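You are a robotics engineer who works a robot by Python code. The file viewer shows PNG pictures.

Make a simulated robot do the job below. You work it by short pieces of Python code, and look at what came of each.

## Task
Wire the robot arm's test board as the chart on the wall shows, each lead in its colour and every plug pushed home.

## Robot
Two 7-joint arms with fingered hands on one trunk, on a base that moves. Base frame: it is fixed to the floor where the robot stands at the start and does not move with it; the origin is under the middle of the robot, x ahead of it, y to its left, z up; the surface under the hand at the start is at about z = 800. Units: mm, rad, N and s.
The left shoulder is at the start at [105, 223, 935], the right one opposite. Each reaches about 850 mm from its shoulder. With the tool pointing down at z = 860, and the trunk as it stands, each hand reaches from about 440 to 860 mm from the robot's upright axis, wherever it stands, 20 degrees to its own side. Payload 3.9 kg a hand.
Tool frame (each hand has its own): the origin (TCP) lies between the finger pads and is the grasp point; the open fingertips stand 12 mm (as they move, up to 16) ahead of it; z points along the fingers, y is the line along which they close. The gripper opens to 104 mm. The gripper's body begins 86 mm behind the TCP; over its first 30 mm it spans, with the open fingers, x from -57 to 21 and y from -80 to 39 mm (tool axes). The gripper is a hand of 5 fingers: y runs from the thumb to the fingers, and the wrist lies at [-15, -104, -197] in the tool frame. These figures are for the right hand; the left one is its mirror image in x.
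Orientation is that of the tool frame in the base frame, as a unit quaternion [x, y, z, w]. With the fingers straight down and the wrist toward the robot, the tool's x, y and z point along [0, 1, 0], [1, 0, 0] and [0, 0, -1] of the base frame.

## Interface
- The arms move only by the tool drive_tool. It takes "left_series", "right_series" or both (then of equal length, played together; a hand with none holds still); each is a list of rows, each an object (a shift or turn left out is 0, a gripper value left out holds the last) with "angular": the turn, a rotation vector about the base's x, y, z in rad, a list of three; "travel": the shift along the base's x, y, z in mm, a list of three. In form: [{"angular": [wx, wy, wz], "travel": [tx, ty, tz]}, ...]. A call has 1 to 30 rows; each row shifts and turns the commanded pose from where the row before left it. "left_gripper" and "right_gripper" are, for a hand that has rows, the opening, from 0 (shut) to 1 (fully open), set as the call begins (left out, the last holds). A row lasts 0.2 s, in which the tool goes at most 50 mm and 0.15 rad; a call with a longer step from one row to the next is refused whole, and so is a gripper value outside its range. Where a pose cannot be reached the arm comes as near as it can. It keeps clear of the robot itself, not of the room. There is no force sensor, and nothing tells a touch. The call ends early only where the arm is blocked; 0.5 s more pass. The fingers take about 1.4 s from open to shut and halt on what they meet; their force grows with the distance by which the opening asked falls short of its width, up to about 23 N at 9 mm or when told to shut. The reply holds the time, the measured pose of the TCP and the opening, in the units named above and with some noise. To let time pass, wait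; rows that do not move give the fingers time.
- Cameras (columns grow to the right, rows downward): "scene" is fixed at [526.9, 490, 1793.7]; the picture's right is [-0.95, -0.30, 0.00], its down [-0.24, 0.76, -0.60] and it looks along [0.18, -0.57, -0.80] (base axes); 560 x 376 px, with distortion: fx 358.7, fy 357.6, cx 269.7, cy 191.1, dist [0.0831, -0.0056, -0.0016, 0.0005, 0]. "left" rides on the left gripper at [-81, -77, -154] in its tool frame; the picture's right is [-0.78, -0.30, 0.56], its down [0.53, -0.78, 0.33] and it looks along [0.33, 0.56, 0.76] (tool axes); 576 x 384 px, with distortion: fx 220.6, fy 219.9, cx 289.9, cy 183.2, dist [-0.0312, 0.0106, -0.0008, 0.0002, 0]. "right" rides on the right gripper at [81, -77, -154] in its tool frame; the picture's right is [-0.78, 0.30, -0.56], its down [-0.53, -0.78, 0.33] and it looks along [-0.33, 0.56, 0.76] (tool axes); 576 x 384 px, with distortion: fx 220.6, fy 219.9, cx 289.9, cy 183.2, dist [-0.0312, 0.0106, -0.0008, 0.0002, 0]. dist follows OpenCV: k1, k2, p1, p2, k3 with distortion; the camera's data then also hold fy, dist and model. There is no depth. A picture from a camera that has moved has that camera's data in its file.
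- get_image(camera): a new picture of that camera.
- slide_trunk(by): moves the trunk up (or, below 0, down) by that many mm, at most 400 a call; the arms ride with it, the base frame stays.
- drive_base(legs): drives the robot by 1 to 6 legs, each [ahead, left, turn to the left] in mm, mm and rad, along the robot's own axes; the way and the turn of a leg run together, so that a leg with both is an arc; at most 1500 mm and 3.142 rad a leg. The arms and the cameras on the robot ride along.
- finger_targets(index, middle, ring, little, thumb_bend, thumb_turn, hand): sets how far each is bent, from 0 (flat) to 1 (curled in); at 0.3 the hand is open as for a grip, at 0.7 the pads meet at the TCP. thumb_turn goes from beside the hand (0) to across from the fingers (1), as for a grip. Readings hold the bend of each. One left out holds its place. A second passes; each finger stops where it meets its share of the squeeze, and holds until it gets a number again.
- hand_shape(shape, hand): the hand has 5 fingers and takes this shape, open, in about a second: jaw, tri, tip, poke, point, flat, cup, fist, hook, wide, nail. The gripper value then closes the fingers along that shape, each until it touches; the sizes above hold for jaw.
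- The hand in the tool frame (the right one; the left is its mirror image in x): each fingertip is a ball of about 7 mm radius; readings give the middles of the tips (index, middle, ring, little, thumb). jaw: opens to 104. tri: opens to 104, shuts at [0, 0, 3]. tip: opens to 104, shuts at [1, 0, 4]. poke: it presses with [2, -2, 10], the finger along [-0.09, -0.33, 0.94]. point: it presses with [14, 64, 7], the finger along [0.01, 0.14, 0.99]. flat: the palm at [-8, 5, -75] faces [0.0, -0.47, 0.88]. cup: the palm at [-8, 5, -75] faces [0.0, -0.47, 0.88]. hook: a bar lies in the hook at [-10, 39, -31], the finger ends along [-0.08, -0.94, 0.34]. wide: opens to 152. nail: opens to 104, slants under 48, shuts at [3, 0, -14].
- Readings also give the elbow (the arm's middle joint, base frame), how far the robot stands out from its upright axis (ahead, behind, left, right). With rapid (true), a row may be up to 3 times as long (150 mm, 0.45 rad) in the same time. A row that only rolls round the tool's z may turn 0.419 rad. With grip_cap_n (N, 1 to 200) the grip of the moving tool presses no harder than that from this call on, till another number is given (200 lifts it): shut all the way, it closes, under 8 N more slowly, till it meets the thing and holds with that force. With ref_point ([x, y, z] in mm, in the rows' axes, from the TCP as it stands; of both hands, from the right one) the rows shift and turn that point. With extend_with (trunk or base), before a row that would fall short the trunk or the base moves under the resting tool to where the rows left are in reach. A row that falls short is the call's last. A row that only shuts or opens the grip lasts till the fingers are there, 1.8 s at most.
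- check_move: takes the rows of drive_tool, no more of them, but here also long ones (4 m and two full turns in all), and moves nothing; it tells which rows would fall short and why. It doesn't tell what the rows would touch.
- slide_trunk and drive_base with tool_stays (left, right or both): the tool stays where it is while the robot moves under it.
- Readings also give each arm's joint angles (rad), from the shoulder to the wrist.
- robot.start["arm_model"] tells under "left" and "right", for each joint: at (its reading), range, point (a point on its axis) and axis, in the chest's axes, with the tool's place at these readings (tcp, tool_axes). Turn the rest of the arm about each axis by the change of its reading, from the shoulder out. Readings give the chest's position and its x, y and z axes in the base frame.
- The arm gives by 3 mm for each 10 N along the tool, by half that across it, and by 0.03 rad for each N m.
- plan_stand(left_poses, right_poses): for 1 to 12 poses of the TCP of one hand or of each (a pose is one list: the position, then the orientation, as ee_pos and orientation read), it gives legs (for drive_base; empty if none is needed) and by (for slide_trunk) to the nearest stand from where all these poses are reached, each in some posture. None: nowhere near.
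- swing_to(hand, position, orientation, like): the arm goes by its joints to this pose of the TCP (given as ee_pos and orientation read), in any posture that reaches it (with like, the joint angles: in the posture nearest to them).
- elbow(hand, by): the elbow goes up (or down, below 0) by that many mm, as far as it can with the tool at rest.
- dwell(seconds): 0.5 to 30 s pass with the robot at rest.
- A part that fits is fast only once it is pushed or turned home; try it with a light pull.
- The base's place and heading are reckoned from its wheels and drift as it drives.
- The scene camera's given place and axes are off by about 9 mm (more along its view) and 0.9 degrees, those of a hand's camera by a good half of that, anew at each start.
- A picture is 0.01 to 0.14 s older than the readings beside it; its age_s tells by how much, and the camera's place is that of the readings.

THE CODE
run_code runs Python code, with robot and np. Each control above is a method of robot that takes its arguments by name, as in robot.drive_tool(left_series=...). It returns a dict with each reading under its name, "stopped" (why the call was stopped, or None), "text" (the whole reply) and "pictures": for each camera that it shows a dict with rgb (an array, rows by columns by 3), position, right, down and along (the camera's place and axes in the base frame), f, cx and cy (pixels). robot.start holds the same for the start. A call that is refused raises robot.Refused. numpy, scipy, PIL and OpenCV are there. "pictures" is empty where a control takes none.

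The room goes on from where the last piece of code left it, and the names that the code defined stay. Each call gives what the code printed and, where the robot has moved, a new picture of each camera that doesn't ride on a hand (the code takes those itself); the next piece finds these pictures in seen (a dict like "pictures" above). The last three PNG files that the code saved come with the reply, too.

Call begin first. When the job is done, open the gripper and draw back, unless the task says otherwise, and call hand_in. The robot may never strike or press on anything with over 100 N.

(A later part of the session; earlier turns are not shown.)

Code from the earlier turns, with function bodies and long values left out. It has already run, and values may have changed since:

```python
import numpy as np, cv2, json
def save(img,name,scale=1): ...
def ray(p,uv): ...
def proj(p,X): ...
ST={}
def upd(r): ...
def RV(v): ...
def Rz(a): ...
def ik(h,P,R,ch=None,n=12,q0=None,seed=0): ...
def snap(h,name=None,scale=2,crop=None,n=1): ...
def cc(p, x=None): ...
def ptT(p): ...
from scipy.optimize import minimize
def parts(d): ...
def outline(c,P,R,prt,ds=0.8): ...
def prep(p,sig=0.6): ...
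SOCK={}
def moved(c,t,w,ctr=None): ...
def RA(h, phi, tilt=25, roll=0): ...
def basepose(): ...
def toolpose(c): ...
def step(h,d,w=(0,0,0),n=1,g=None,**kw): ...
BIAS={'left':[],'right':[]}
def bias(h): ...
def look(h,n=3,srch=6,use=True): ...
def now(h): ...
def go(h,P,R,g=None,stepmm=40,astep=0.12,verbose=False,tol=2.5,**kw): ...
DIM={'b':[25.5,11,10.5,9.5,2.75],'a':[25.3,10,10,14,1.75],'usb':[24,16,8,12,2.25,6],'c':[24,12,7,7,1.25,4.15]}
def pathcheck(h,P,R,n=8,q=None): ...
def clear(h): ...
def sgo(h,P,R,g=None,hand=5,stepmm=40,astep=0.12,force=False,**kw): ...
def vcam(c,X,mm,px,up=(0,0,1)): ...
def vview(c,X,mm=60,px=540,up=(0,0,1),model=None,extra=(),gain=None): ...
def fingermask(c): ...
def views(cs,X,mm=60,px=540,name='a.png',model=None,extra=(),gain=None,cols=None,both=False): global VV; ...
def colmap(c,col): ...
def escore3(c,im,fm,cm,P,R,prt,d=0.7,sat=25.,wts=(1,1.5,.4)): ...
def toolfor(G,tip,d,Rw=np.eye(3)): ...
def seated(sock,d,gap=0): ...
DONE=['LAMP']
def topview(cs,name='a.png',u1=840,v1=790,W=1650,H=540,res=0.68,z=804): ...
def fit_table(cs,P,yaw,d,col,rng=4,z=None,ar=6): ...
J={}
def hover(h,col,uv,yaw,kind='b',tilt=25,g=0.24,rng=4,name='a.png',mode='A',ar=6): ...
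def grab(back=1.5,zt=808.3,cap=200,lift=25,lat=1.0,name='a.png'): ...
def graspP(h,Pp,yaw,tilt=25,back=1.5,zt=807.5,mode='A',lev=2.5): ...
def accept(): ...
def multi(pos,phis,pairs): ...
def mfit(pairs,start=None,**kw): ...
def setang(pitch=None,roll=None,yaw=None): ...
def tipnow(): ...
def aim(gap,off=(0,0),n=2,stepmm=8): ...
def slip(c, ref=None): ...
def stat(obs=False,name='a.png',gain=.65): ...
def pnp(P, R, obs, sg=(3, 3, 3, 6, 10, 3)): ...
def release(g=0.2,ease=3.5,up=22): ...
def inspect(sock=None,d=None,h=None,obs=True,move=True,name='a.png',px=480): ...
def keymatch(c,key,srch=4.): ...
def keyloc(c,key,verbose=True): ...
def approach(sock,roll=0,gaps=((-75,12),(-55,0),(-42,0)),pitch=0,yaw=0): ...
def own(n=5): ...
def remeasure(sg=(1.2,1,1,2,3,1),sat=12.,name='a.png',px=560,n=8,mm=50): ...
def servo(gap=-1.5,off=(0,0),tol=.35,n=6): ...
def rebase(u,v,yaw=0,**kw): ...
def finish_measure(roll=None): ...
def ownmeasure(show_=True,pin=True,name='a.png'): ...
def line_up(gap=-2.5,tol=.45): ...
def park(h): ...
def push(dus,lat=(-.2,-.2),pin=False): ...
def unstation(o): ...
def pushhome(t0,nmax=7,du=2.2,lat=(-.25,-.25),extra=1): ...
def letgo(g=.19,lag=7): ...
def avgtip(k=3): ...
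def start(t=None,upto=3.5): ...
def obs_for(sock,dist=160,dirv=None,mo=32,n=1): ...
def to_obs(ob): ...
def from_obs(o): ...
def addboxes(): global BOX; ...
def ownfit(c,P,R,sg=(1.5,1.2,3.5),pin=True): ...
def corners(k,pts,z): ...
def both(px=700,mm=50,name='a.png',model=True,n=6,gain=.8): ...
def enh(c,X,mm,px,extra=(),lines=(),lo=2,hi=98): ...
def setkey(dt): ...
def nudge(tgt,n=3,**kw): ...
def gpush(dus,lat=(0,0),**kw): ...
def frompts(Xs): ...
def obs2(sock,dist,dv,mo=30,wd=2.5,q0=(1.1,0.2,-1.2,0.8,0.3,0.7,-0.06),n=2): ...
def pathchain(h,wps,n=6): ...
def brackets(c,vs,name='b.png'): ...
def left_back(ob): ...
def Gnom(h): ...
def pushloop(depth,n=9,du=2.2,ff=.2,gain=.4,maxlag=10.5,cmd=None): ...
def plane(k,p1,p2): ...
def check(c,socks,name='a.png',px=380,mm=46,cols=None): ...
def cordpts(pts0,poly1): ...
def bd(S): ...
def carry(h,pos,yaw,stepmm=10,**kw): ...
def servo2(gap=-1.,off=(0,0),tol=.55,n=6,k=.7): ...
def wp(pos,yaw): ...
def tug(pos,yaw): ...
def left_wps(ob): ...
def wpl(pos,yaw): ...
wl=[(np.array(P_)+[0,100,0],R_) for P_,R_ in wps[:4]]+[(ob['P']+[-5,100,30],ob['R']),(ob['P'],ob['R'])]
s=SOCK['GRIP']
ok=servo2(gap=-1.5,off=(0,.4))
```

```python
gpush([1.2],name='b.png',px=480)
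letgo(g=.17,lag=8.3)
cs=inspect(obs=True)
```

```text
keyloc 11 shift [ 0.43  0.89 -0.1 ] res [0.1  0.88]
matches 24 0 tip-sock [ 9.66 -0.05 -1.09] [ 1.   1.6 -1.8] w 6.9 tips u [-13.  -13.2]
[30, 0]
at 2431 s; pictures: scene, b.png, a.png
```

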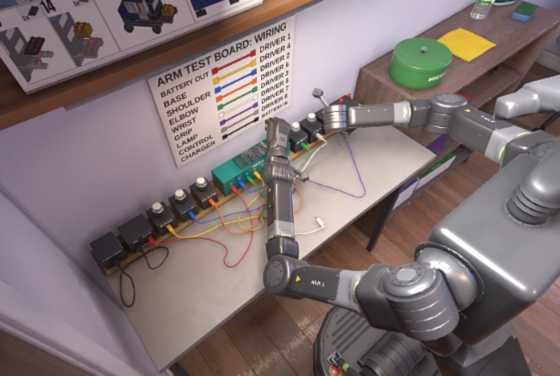

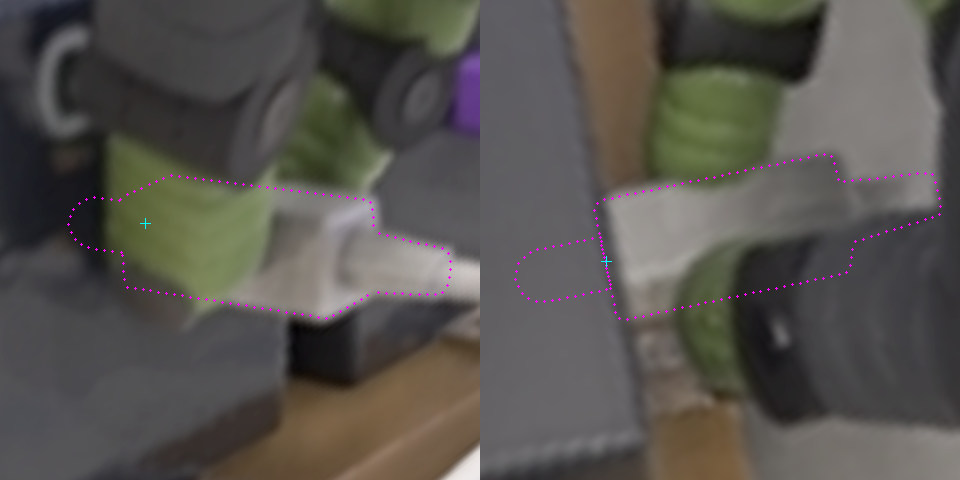

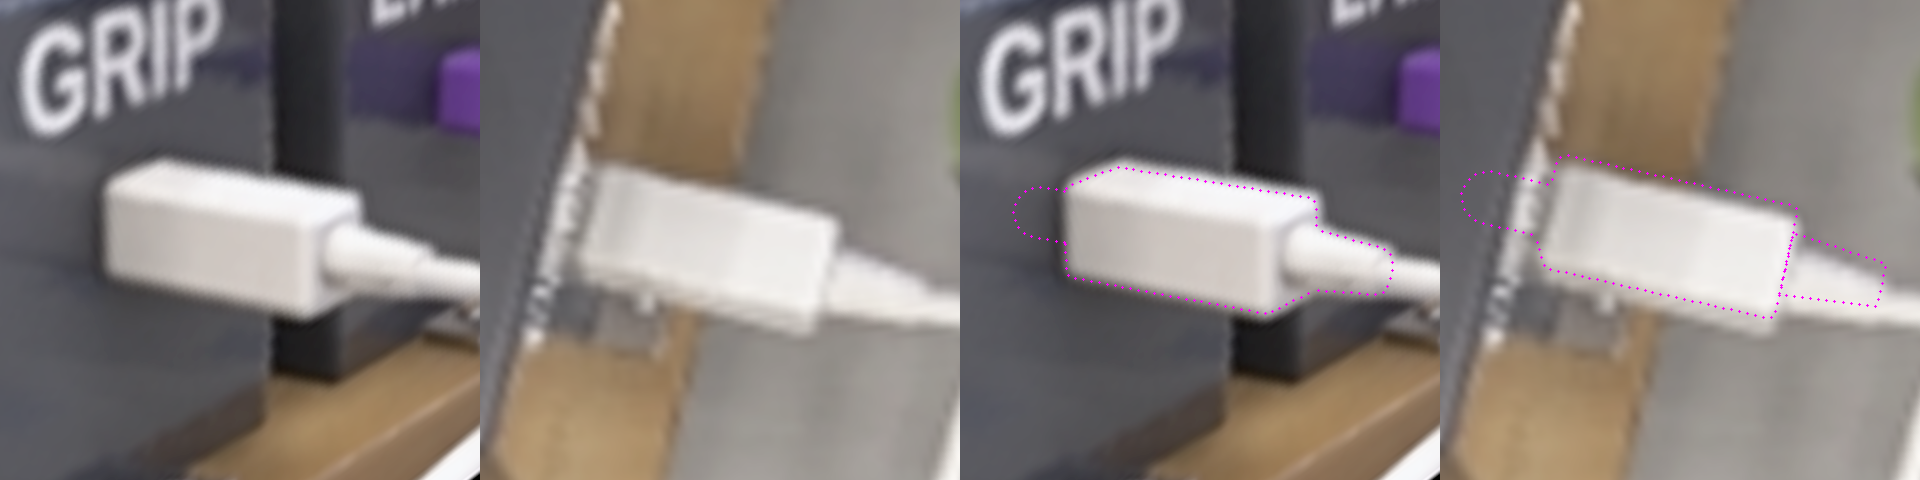

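```python
DONE.append('GRIP');addboxes()
sgo('right',[720,-90,950],RA('right',10,25))
for P_,R_ in wl[:5][::-1]: sgo('left',P_,R_,astep=.09)
sgo('right',[670,-50,980],RA('right',90,28))
sgo('left',[640,330,950],RA('left',-80,20))
cL=look('left',4);cR=look('right',4);print(cL['nm'],cR['nm'],ptT(ST['left_elbow']).round())
topview([cL,cR,cc(snap('scene',n=3))])
topview([cL],name='b.png',u1=680,v1=320,W=1200,H=800,res=.22,z=805)
```

```text
right -> [720. -91. 950.] clear [106. 175. 170.] q [ 1.34  0.66 -1.35  1.85  0.65 -1.96  2.51]
left -> [866. 234. 980.] clear [ 53. 140. 232.] q [ 0.92  0.59 -0.96  1.42  0.42  0.   -0.01]
left -> [ 872.  264. 1020.] clear [ 44. 149. 200.] q [ 0.96  0.59 -0.81  1.52  0.56 -0.42  0.17]
left -> [ 850.  293. 1021.] clear [ 62. 154. 196.] q [ 0.96  0.61 -0.7   1.61  0.62 -0.78  0.43]
left -> [ 798.  334. 1020.] clear [ 97. 152. 267.] q [ 1.04  0.61 -0.56  1.56  0.9  -1.37  0.85]
left -> [691. 353. 978.] clear [139.  87. 262.] q [ 0.72  0.86 -0.45  2.    0.94 -1.33  1.02]
right -> [671. -50. 980.] clear [153. 214. 343.] q [ 1.39  1.13 -1.36  2.02  1.2  -0.87  1.14]
left -> [639. 329. 951.] clear [142.  86. 295.] q [ 0.67  0.87 -0.54  2.2   0.78 -1.46  1.15]
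42 67 [ 349.  604. 1000.]
at 2447 s; pictures: scene, a.png, b.png
```

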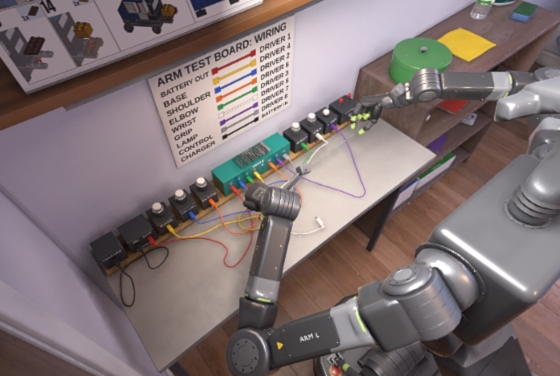

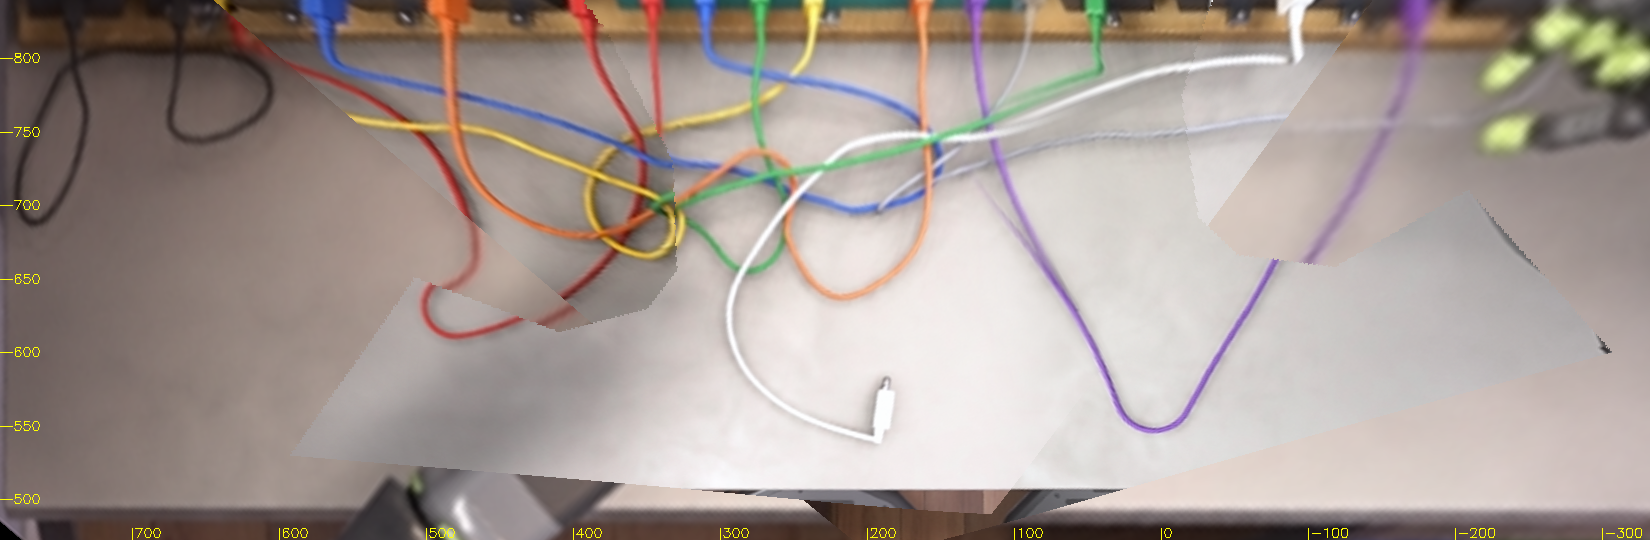

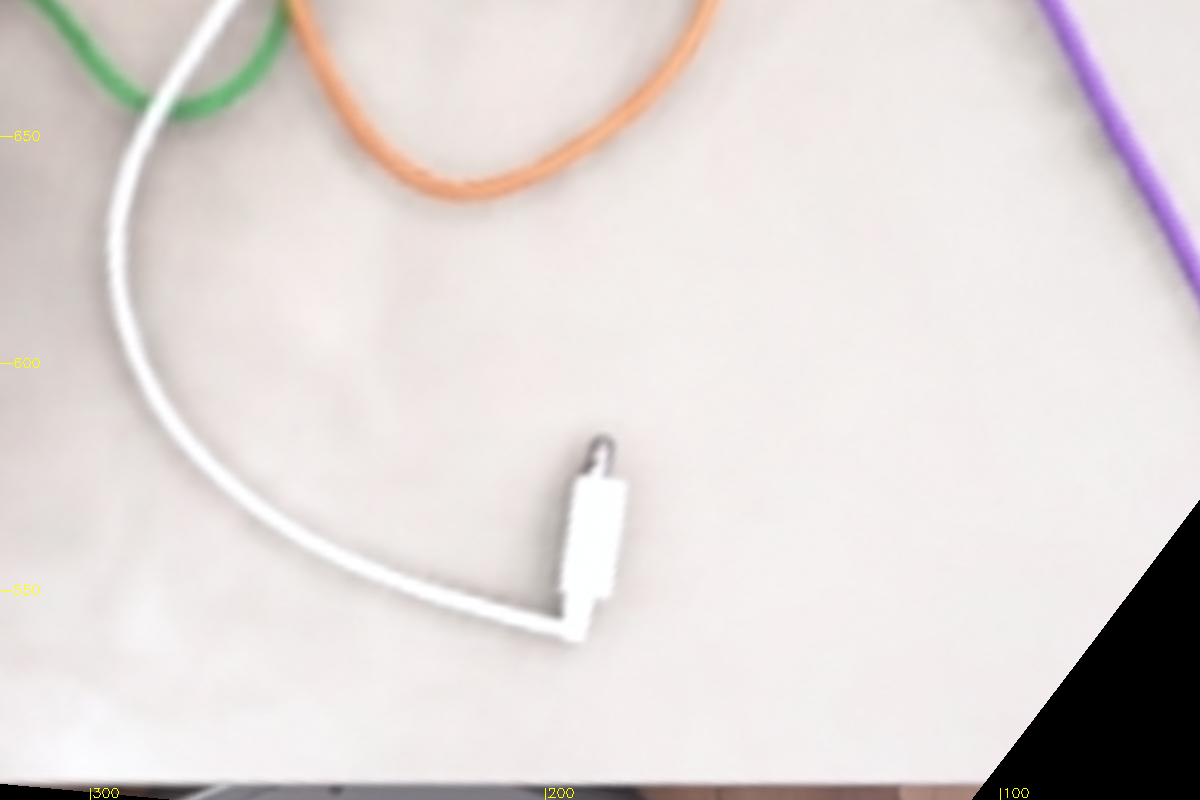

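```python
print('start',ptT([0,0,0]).round(),basepose())
b=basepose()
P,R=graspP('left',[562,189.5,805.1],-8,25);ax=Rz(-8)[:,0]
for (u,v) in [(187,45),(130,20),(100,0),(70,0),(100,-20),(70,20)]:
    dl=np.array([b[0]-u,b[1]-v,0]);out=[]
    for Pt in (P-ax*40+[0,0,65],P-ax*30+[0,0,28],P,P+[0,0,60]):
        r=ik('left',Pt+dl,R,n=3,q0=np.array([0.44,0.1,-0.1,1.9,-0.56,-1.8,1.46]))
        out.append(None if not r else (round(r[0][0],2)))
    print(u,v,out,None if not r else r[0][1].round(2))
```

```text
start [ 4. -7.  0.] [179.561 131.307  -0.149]
187 45 [np.float64(0.14), np.float64(0.19), np.float64(0.23), np.float64(0.13)] [ 0.02 -0.27 -0.53  2.19  2.02  1.87 -1.66]
130 20 [np.float64(0.15), np.float64(0.2), np.float64(0.24), np.float64(0.14)] [ 0.19 -0.21 -0.4   2.07  2.17  1.87 -1.66]
100 0 [np.float64(0.17), np.float64(0.22), np.float64(0.27), np.float64(0.17)] [ 0.27 -0.18 -0.33  2.    2.25  1.84 -1.67]
70 0 [np.float64(0.17), np.float64(0.22), np.float64(0.27), np.float64(0.17)] [ 0.36 -0.15 -0.32  1.9  -0.84 -1.84  1.51]
100 -20 [np.float64(0.17), np.float64(0.24), np.float64(0.29), np.float64(0.18)] [ 0.26 -0.15 -0.28  2.03 -0.86 -1.82  1.44]
70 20 [np.float64(0.15), np.float64(0.2), np.float64(0.25), np.float64(0.17)] [ 0.36 -0.2  -0.34  1.87  2.26  1.83 -1.61]
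at 2447 s; pictures: none, as the robot has not moved
```

```python
sgo('left',[670,350,960],RA('left',-50,25))
rebase(100,0)
sgo('left',[580,215,930],RA('left',-25,25))
hover('left','white',(562,189.5),-8,rng=4,g=.2,ar=4)
```

```text
left -> [669. 350. 961.] clear [139. 122. 292.] q [ 0.7   0.72 -0.56  2.19  0.44 -1.74  1.58]
reloc [54, 40] shift [1.669 1.258] mrad -0.2 med 0.06
base [106.83    2.937  -0.045]
clear [152. 202. 293.] [149. 192. 293.]
left -> [580. 216. 930.] clear [120. 197. 273.] q [ 0.91  0.71 -0.98  2.16  0.35 -2.01  2.18]
left at [530.5 198.2 884.8] err [-10.9  -2.6  -9.3] [ 0.4 -0.3  3. ] q [1.417, 0.646, -1.765, 2.171, 0.738, -2.014, 3.012] elb [ 394.  409. 1109.]
Traceback (most recent call last):
  File "code324", line 4, in <module>
    hover('left','white',(562,189.5),-8,rng=4,g=.2,ar=4)
    ~~~~~^^^^^^^^^^^^^^^^^^^^^^^^^^^^^^^^^^^^^^^^^^^^^^^
  File "code59", line 10, in hover
    sgo(h,P-ax*40+[0,0,65],R,g=g);c1=look(h)
    ~~~^^^^^^^^^^^^^^^^^^^^^^^^^^
  File "code32", line 19, in sgo
    if ST['stopped'] or np.linalg.norm(e)>8: raise RuntimeError('fell short %s %s'%(h,ST['text']))
                                             ^^^^^^^^^^^^^^^^^^^^^^^^^^^^^^^^^^^^^^^^^^^^^^^^^^^^^
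RuntimeError: fell short left time: 2453.8
left_ee_pos: [550.7, -115.6, 884.1]
left_orientation: [0.37, 0.904, -0.065, 0.206]
left_width: 22.5
left_shape: tip
left_bend: [0.62, 0.93, 0.95, 0.96, 0.62, 1.0]
left_fingertips: [[0.2, 16.3, 3.9], [8.6, -4.0, -47.0], [24.3, -7.5, -55.2], [36.4, -8.1, -62.1], [0.0, -18.3, 2.5]]
left_joint angles: [1.417, 0.646, -1.765, 2.171, 0.738, -2.014, 3.012]
left_elbow: [551.3, 136.2, 1108.8]
left hand out of reach, approached as far as the arm can: row 3 (row 3: joint 6, 7 at its end (1 is at the shoulder); short by 15.0 mm and 0.052 rad)
right_ee_pos: [395.4, -466.9, 980.9]
right_orientation: [0.853, 0.461, 0.216, -0.118]
right_width: 15.8
right_shape: tip
right_bend: [0.62, 0.93, 0.95, 0.96, 0.64, 1.0]
right_fingertips: [[-0.3, 15.4, 4.3], [-8.6, -4.3, -47.2], [-25.1, -7.3, -55.0], [-36.1, -7.5, -61.9], [1.3, -16.7, 3.3]]
right_joint angles: [1.386, 1.133, -1.358, 2.025, 1.194, -0.873, 1.148]
right_elbow: [-46.6, -571.0, 1137.5]
left joints allow a turn about the tool's z of: [2.443, 0.0]
trunk travel left (down, up): [-283.0, 109.0]
robot x, y, heading: [89.2, -48.2, -0.576]
stands out: [532.0, 377.0, 472.0, 583.0]
chest position: [72.7, -37.8, 1167.6]
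chest axes: [[0.8359, -0.5471, -0.0447], [0.5477, 0.8367, 0.0005], [0.0371, -0.0249, 0.999]]
at 2454 s; pictures: scene
```

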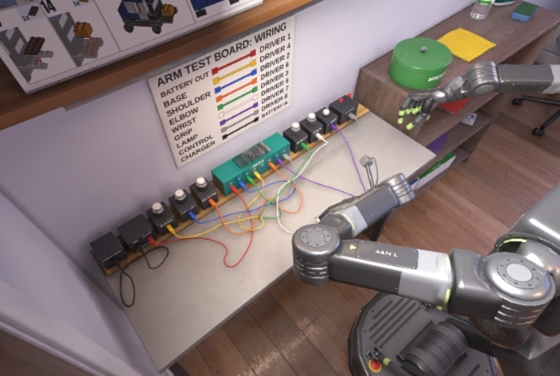

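```python
sgo('left',[610,225,905],RA('left',-22,25))
upd(robot.elbow(hand='left',by=-230));print(ST['left_joint angles'],ptT(ST['left_elbow']).round(),clear('left'),ST['stopped'])
P,R=graspP('left',[562,189.5,805.1],-8,25);ax=Rz(-8)[:,0]
print(pathchain('left',[(P-ax*15+[0,0,60],R),(P-ax*30+[0,0,28],R),(P,R)]))
```

```text
left -> [610. 226. 906.] clear [ 95. 241. 278.] q [ 1.52  0.78 -1.75  2.02  0.71 -1.67  2.63]
[0.59, 0.407, -0.541, 2.019, -0.077, -1.969, 1.731] [300. 348. 912.] [ 96. 160. 279.] None
(array([[  0.,  60., 159., 233.],
       [  0.,  28., 163., 236.],
       [  0.,  -0., 129., 237.]]), array([ 0.18, -0.12, -0.34,  1.92, -0.84, -1.72,  1.63]))
at 2457 s; pictures: scene
```

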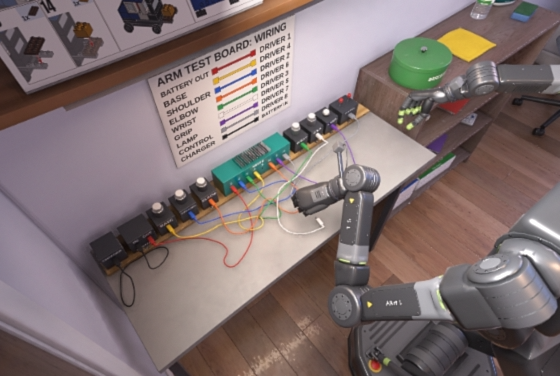

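```python
upd(robot.elbow(hand='left',by=-90));print(ST['left_joint angles'],ptT(ST['left_elbow']).round(),clear('left'),ST['stopped'])
h='left';d=DIM['b'];Pp=np.array([562,189.5,805.1])
sgo(h,P-ax*15+[0,0,55],R,g=.2,stepmm=20);c1=look(h)
go(h,P-ax*26+[0,0,26],R,stepmm=15);c2=look(h)
Pp,yaw=fit_table([c1,c2],Pp,-8,d,'white',4,ar=4);print('matches',c1['nm'],c2['nm'],'bias',bias(h).round(1),'clear',clear(h),ST['left_joint angles'])
J.clear();J.update(h=h,col='white',d=d,Pp=Pp,yaw=yaw,tilt=25,cs=[c1,c2],mode='A')
views([c1,c2],Pp,mm=70,px=520,model=(Pp,Rz(yaw),d,(255,0,255)))
```

```text
[0.461, 0.119, -0.281, 2.019, -0.387, -1.89, 1.382] [273. 261. 876.] [ 96. 158. 279.] None
left -> [546. 194. 864.] clear [ 54. 165. 236.] q [ 0.29  0.02 -0.47  2.06 -0.74 -1.99  1.63]
plug [563.7 192.6] yaw -9.1 score 0.35
matches 23 9 bias [0.1 1.  0.2] clear [ 25. 158. 252.] [0.209, 0.035, -0.471, 2.053, -0.737, -1.927, 1.688]
at 2461 s; pictures: scene, a.png
```

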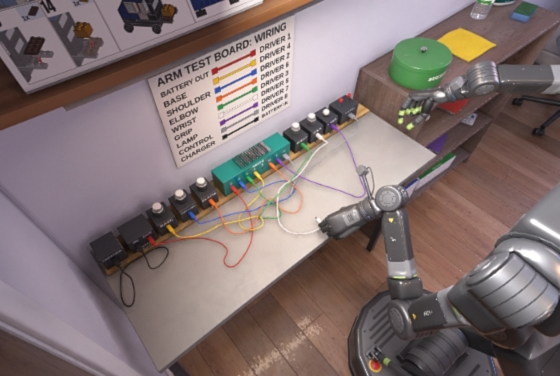

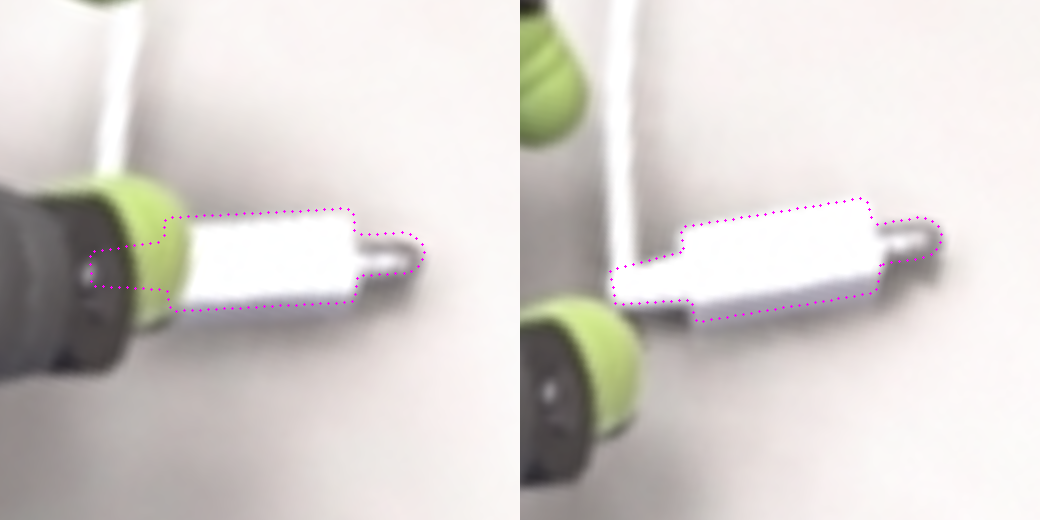

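```python
J['yaw']=-8.5
grab(back=2.5,zt=808,lat=-.5)
print(ST['left_joint angles'])
```

```text
tips [[563.8, 209.0, 811.3], [559.0, 174.6, 811.3]]
width 7.2 [-0.4, 8.9, 3.9] [-1.1, -10.4, 2.3]
[0.271, 0.023, -0.45, 1.963, -0.707, -1.887, 1.686]
at 2467 s; pictures: scene, a.png
```

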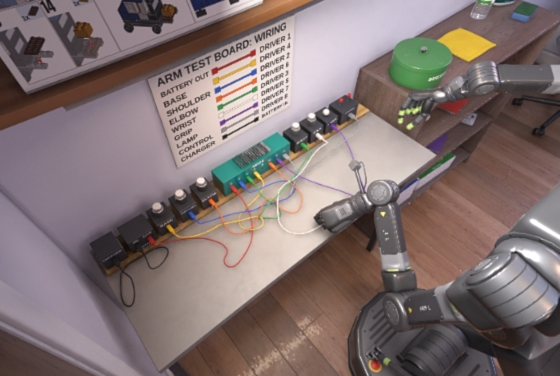

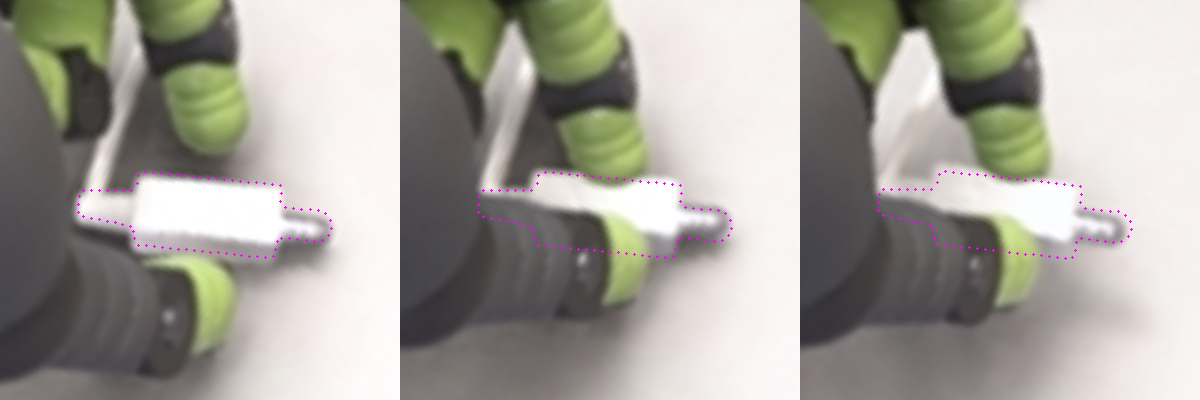

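```python
carry('left',(630,205,868),-6)
carry('left',(705,212,875),0)
rebase(187,40,tool_stays='left')
print(ST['left_width'],basepose(),ST['left_joint angles'],ptT(ST['left_elbow']).round())
ob=obs2('D5',185,[-.40,-.86,.33],wd=1.3,q0=[0.85,0.05,-0.8,0.92,0.03,0.31,-0.09])
```

```text
left -> [627. 206. 876.] clear [ 66. 135. 231.] q [ 0.5  -0.01 -0.37  1.78 -0.67 -1.91  1.64]
left -> [701. 213. 884.] clear [ 74. 127. 226.] q [ 0.73 -0.03 -0.35  1.42 -0.61 -1.85  1.79]
reloc [19, 45] shift [-1.484 -0.753] mrad -0.5 med 0.06
base [183.367  45.27   -0.532]
clear [ 73.  81. 192.] [153. 154. 192.]
6.2 [183.367  45.27   -0.532] [0.548, -0.066, -0.447, 1.716, -0.724, -2.016, 1.763] [380. 231. 889.]
holder {'ik': np.float64(0.04), 'hand': np.float64(3.08), 'arm': np.float64(79.37), 'oth': np.float64(183.31), 'q': array([ 0.81, -0.12, -0.37,  1.13, -0.64, -1.73,  1.92])}
cost 2.6 D 232 env 29 oth 29 q [ 0.87  0.15 -0.74  1.01 -0.43  0.33  0.34] P [890.  65. 964.] cam [720.   9. 898.] uv [60. 60.]
cost 3.5 D 245 env 29 oth 29 q [ 0.88  0.21 -0.79  1.16  1.57 -0.13 -1.52] P [889.  52. 960.] cam [706.  10. 927.] uv [60. 60.]
at 2475 s; pictures: scene
```

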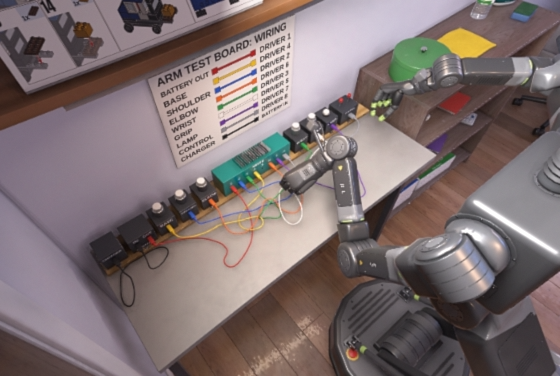

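```python
to_obs(ob)
approach('D5',gaps=((-75,24),(-55,20),(-42,16)))
aim(-14,off=(0,10),n=1);upd(robot.dwell(seconds=.5))
remeasure(sg=(2,2,1.5,6,6,3),mm=70,px=760)
brackets(J['cH'],[228.4])
```

```text
right -> [859. -43. 992.] clear [ 59.  77. 148.] q [ 0.78  0.46 -0.69  1.33 -0.59  0.33  0.67]
right -> [891.  66. 963.] clear [30. 90. 95.] q [ 0.84  0.13 -0.66  1.02 -0.63  0.35  0.48]
left -> [726. 213. 878.] clear [52. 75. 75.] q [ 0.61 -0.04 -0.46  1.61 -0.65 -1.99  1.82]
gap -75 matches 14 bias [-1.1  1.1  0.7]
gap -55 matches 13 bias [-1.2  1.8  1.3]
gap -42 matches 10 bias [-0.4  1.8  0.2]
tip [-14.1   0.4   8.7]
keyloc: too few 0
fit6 d [-0.7  0.3  0.5  1.2 -1.9 -1.2] scores [0.392 0.392 0.392]
matches 77 0 tip-sock [-15.07   1.35  10.39] [ 1.3 -2.  -1.1] w 6.4
at 2488 s; pictures: scene, a.png, b.png
```

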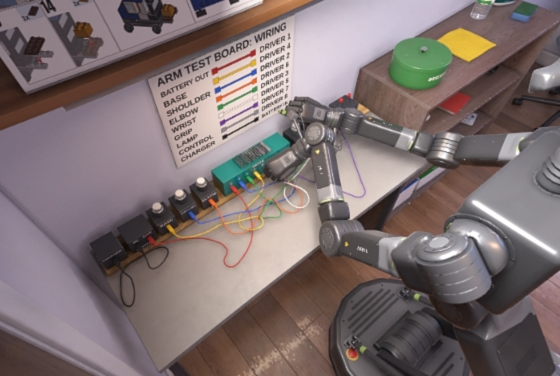

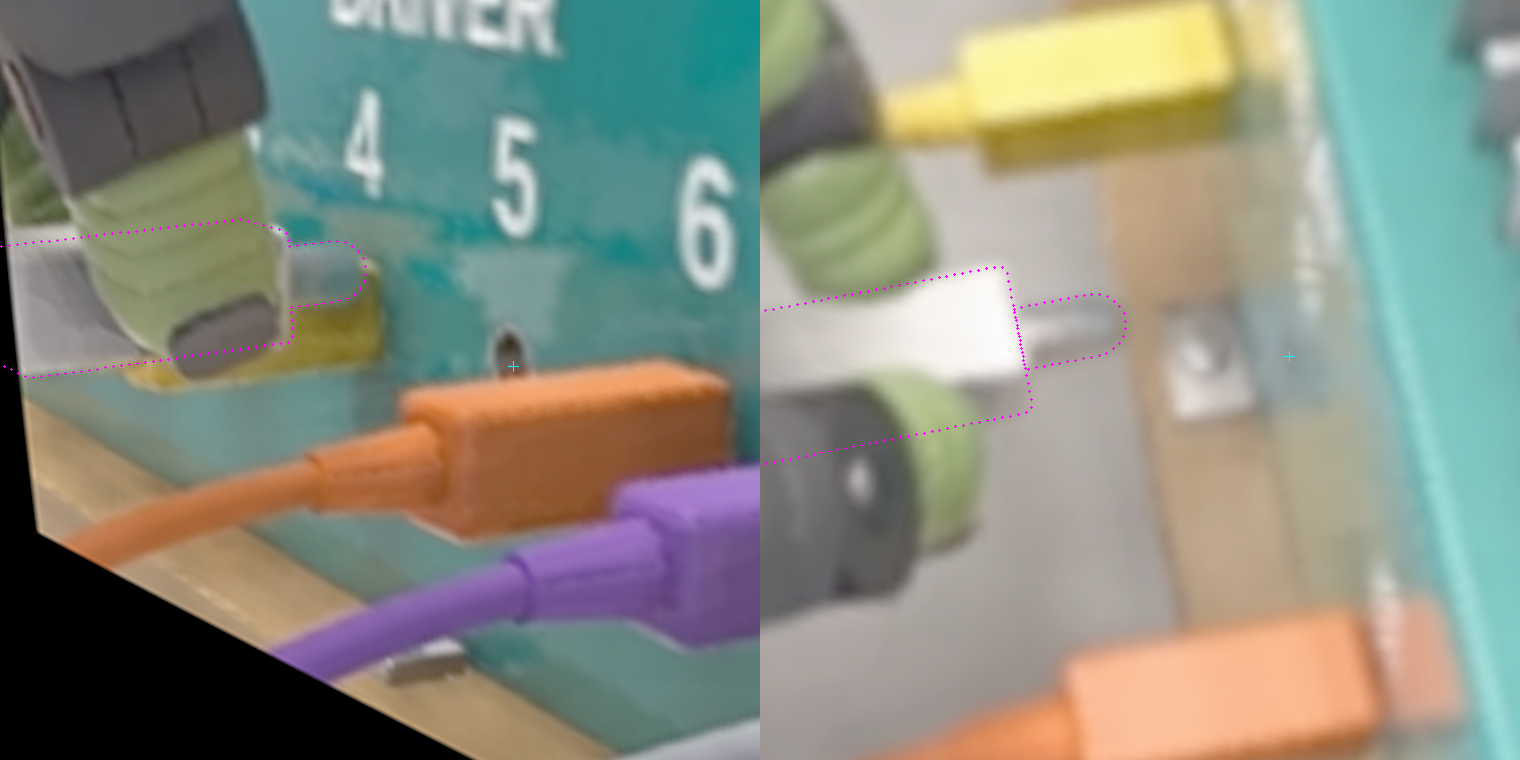

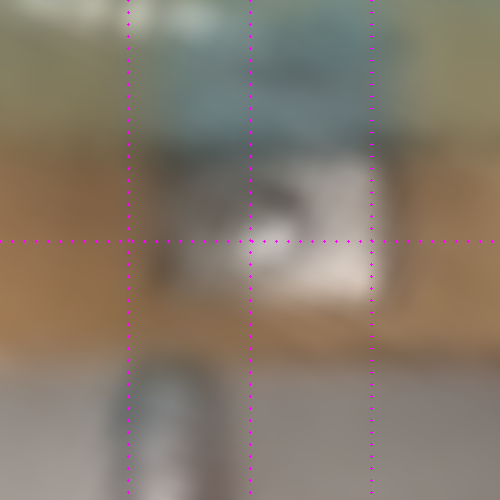

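```python
setkey([0,.9,0])
p,R=now('right');sgo('right',p+[-14,-14,26],R,stepmm=12)
s=SOCK['D5']
for gp in(-10,13):
    P_,R_=toolfor(J['G'],s+[gp,0,0],J['d']);print(gp,{k:np.round(v,1) for k,v in pathcheck('left',P_,R_).items()})
assert pathcheck('left',P_,R_)['oth']>12
aim(-11,off=(0,1),n=1);upd(robot.dwell(seconds=.5))
remeasure(sg=(2,2,1.5,6,6,3),mm=70,px=760)
brackets(J['cH'],[228.4])
```

```text
right -> [874.  51. 991.] clear [47. 93. 38.] q [ 0.85  0.24 -0.75  1.2  -0.62  0.24  0.6 ]
-10 {'ik': np.float64(0.0), 'hand': np.float64(3.1), 'arm': np.float64(78.7), 'oth': np.float64(34.5), 'q': array([ 0.7, -0.1, -0.3,  1.3, -0.7, -1.8,  1.9])}
13 {'ik': np.float64(0.1), 'hand': np.float64(3.1), 'arm': np.float64(79.3), 'oth': np.float64(24.5), 'q': array([ 0.8, -0.1, -0.4,  1.1, -0.6, -1.7,  1.9])}
tip [-10.9   0.8   1.6]
keyloc: too few 0
fit6 d [-0.2 -0.3  0.7  0.1 -1.5 -0.2] scores [0.391 0.391 0.391]
matches 87 0 tip-sock [-10.59  -1.25   2.26] [ 0.2 -1.6 -0.1] w 8.2
at 2490 s; pictures: scene, a.png, b.png
```

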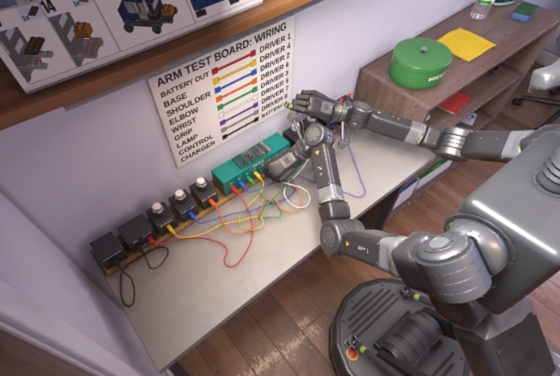

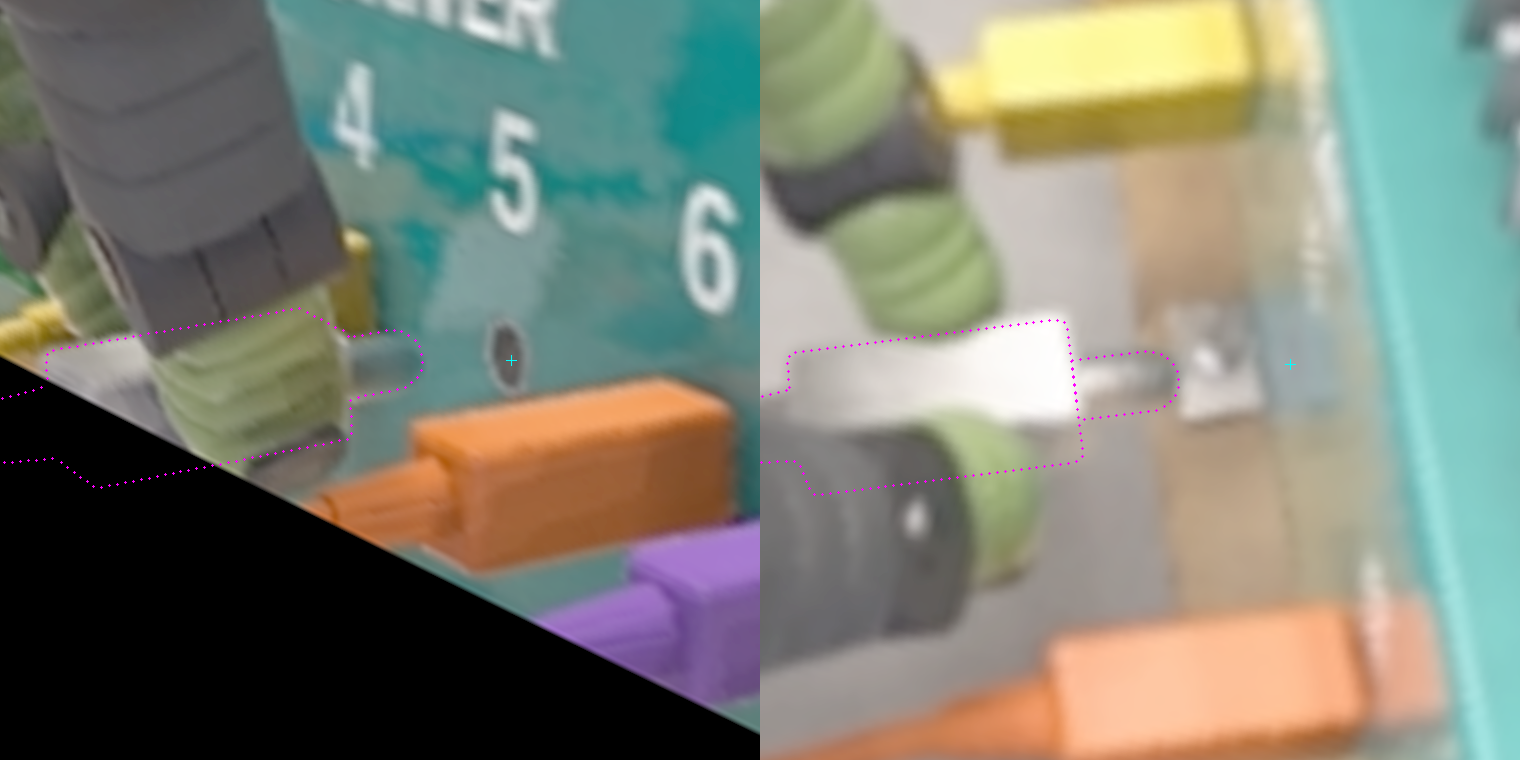

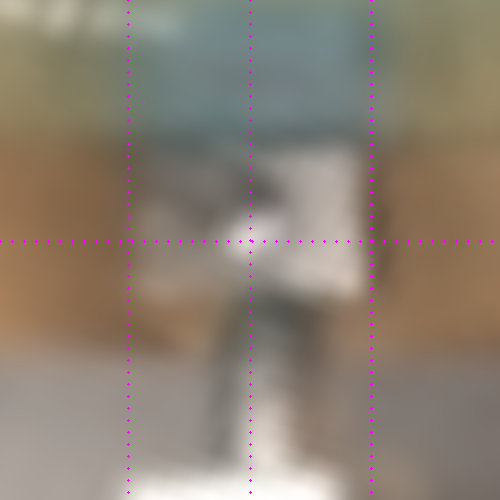

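```python
cO=J['cO'];T=s+[-18,0,0];print(proj(cO,T[None]))
a=T-cO['position'];a/=np.linalg.norm(a);bb=np.array(ray(cO,(58,52)),float).reshape(-1)[-3:];bb/=np.linalg.norm(bb)
w=np.cross(bb,a);print(np.degrees(w).round(1))
p,R=now('right');Rn=RV(w)@R;pn=cO['position']+RV(w)@(p-cO['position'])
print(pn.round(),{k:np.round(v,1) for k,v in pathcheck('right',pn,Rn).items()})
def neigh(c,name='b.png'):
    im=vview(c,s+[-14,0,0],90,900,gain=None).copy();V=vcam(c,s+[-14,0,0],90,900)[0]
    for k in('D4','D6'):
        for pts,n_,w_ in outline(V,seated(k,DIM['b']),np.eye(3),parts(DIM['b']))[::2]:
            for x,y in pts: cv2.circle(im,(int(round(x)),int(round(y))),1,(255,0,255),-1)
    save(im,name)
neigh(J['cH'])
```

```text
[[27.625 69.146]]
[-4.4  1.5 -2.1]
[878.  49. 981.] {'ik': np.float64(0.0), 'hand': np.float64(42.0), 'arm': np.float64(93.7), 'oth': np.float64(28.8), 'q': array([ 0.9,  0.3, -0.9,  1.2, -0.6,  0.1,  0.7])}
at 2490 s; pictures: b.png
```

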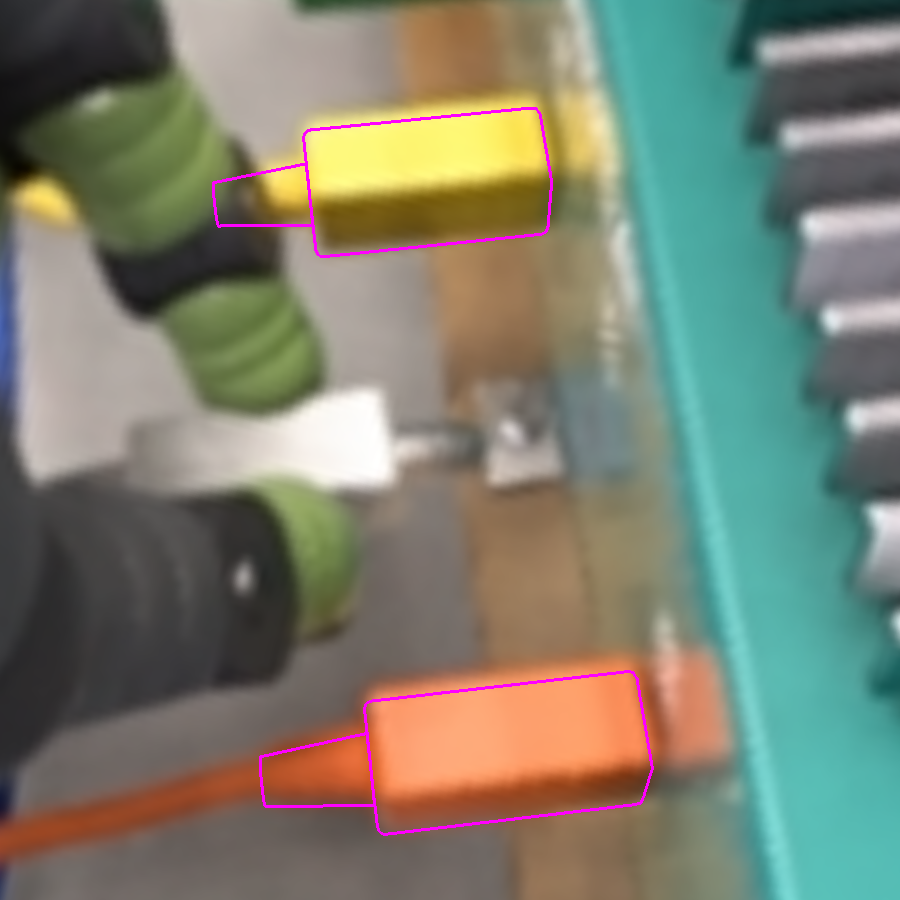

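```python
sgo('right',pn,Rn,stepmm=8,astep=.05)
own0=own
def own(n=5):
    h=J['h'];c=look(h,n,use=False);im=prep(c,.6);fm=fingermask(c);prt=parts(DIM['b']);I=np.eye(3)
    cms={'D4':colmap(c,'yellow'),'D6':colmap(c,'orange')}
    f=lambda x:-sum(escore3(c,im,fm,cms[k],seated(k,DIM['b'])+[x[0],x[1],0],I,prt,wts=(1,0.001,.2)) for k in cms)
    g=sorted((f([a,b]),a,b) for a in np.arange(-2,2.1,1) for b in np.arange(-2.5,2.6,.5))[0]
    o=minimize(f,g[1:],method='Nelder-Mead',options=dict(initial_simplex=np.array(g[1:])+[[0,0],[.4,0],[0,.4]],xatol=.03,fatol=1e-4))
    dt=-np.array([o.x[0],o.x[1],0]);q=moved(c,dt,np.zeros(3));q['Pt'],q['Rt']=toolpose(q);q['kshift']=dt;print('nb shift',dt.round(2),round(-o.fun/2,2))
    BIAS[h].append(bias(h)+dt);return q
upd(robot.dwell(seconds=.5))
remeasure(sg=(2,2,1.5,6,6,3),mm=60,px=700)
neigh(J['cH'])
```

```text
right -> [877.  49. 982.] clear [44. 95. 30.] q [ 0.89  0.28 -0.85  1.22 -0.64  0.14  0.65]
nb shift [-0.15 -0.61 -0.  ] 0.4
fit6 d [-0.3 -0.1  0.8  0.4 -1.6  0.4] scores [0.411 0.411 0.386]
matches 84 0 tip-sock [-10.92  -1.55   2.45] [ 0.5 -1.7  0.5] w 8.2
at 2492 s; pictures: scene, a.png, b.png
```

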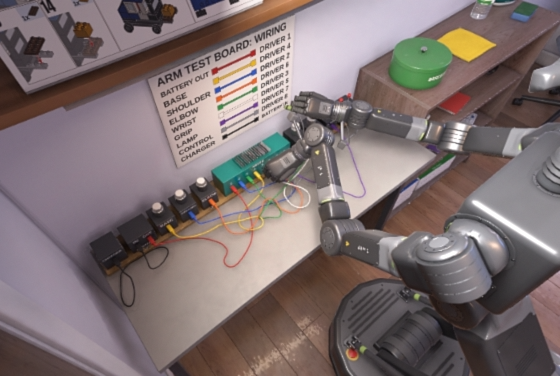

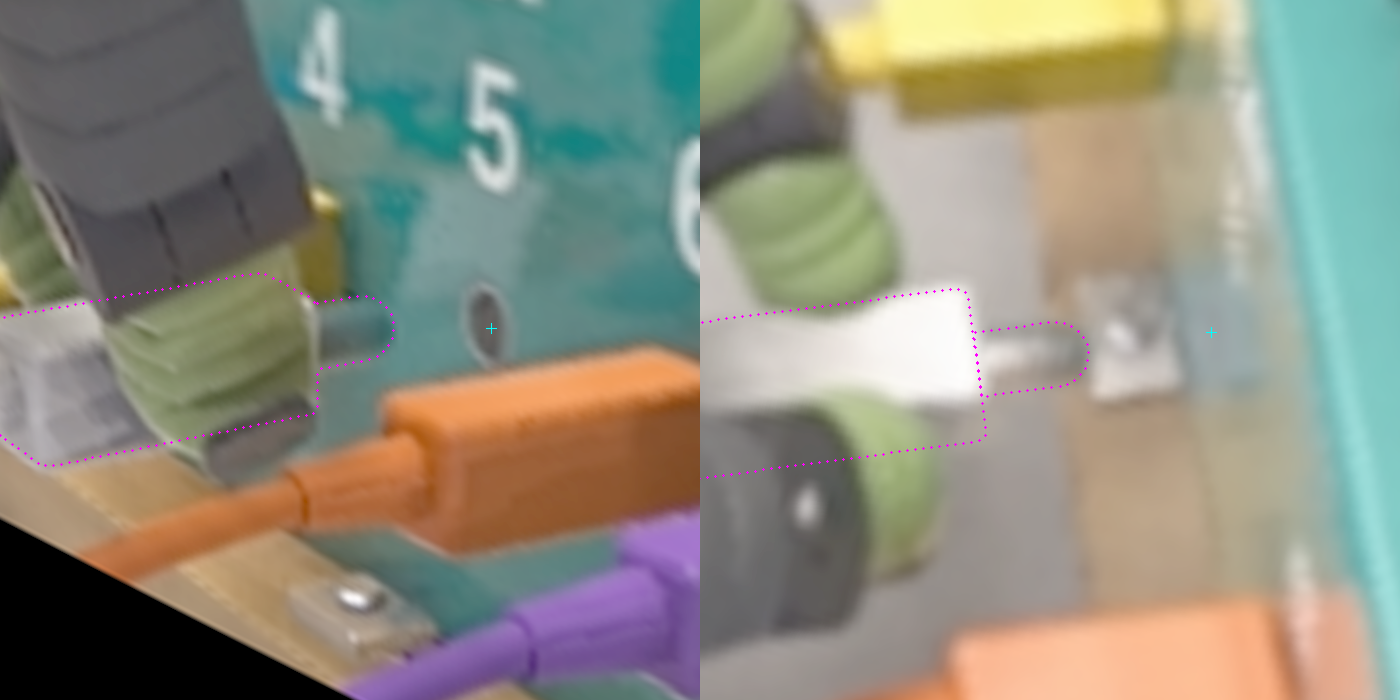

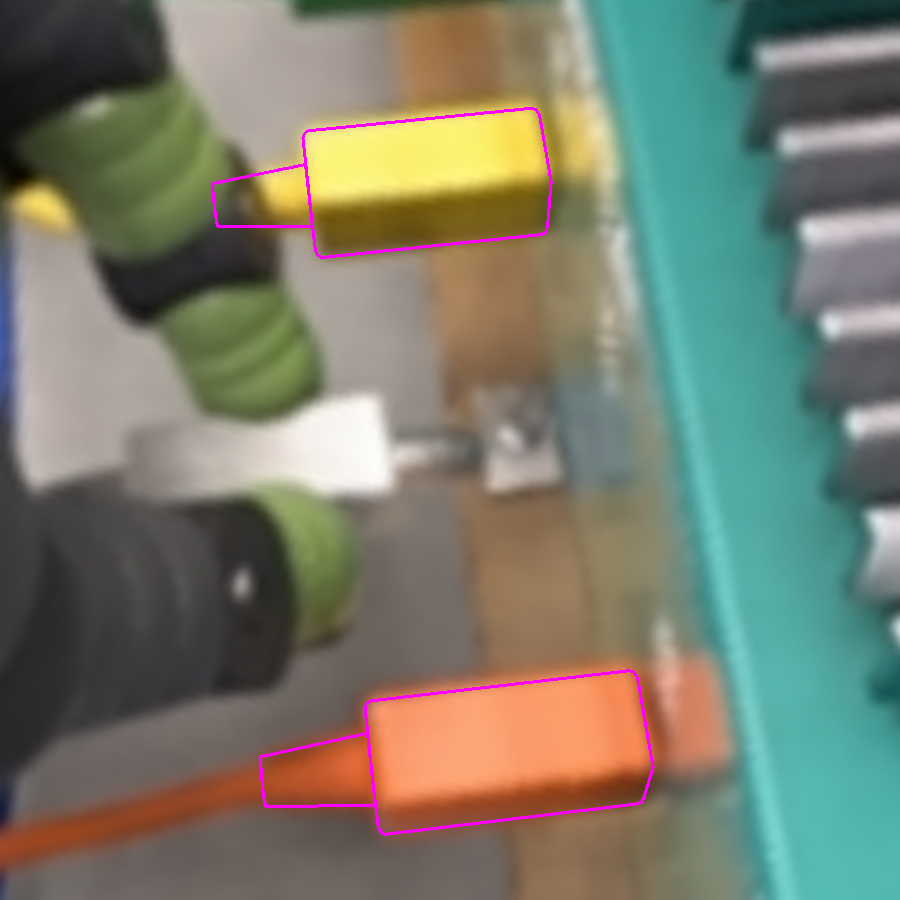

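```python
accept();aim(-7,off=(.2,.6),n=1);upd(robot.dwell(seconds=.5));remeasure(sg=(1.5,1.2,1.2,3,3,2))
ok=servo2(gap=-1.5,off=(.2,.4));print(ok)
views([J['cO'],J['cH']],s+[-14,0,0],mm=50,px=600,model=(J['Pf'],J['Rf'],J['d'],(255,0,255)),extra=[s],gain=.9,both=True)
neigh(J['cH'])
```

```text
tip [-7.8  1.6  0.1]
nb shift [ 0.68 -0.81 -0.  ] 0.42
fit6 d [-0.2  0.1  0.6  0.3 -0.1  0.4] scores [0.421 0.421 0.421]
matches 84 0 tip-sock [-7.57  1.1   0.62] [0.4 0.1 0.3] w 8.2
err [ 6.07 -0.9  -0.22] [0.4 0.1 0.3] [ 0.7 -0.8 -0. ]
err [3.69 0.33 1.02] [0.6 0.8 0.4] [-3.3 -0.7 -0. ]
err [-0.36  0.36 -0.32] [1.  0.5 0.5] [-1.6 -0.3 -0. ]
True
at 2496 s; pictures: scene, a.png, b.png
```

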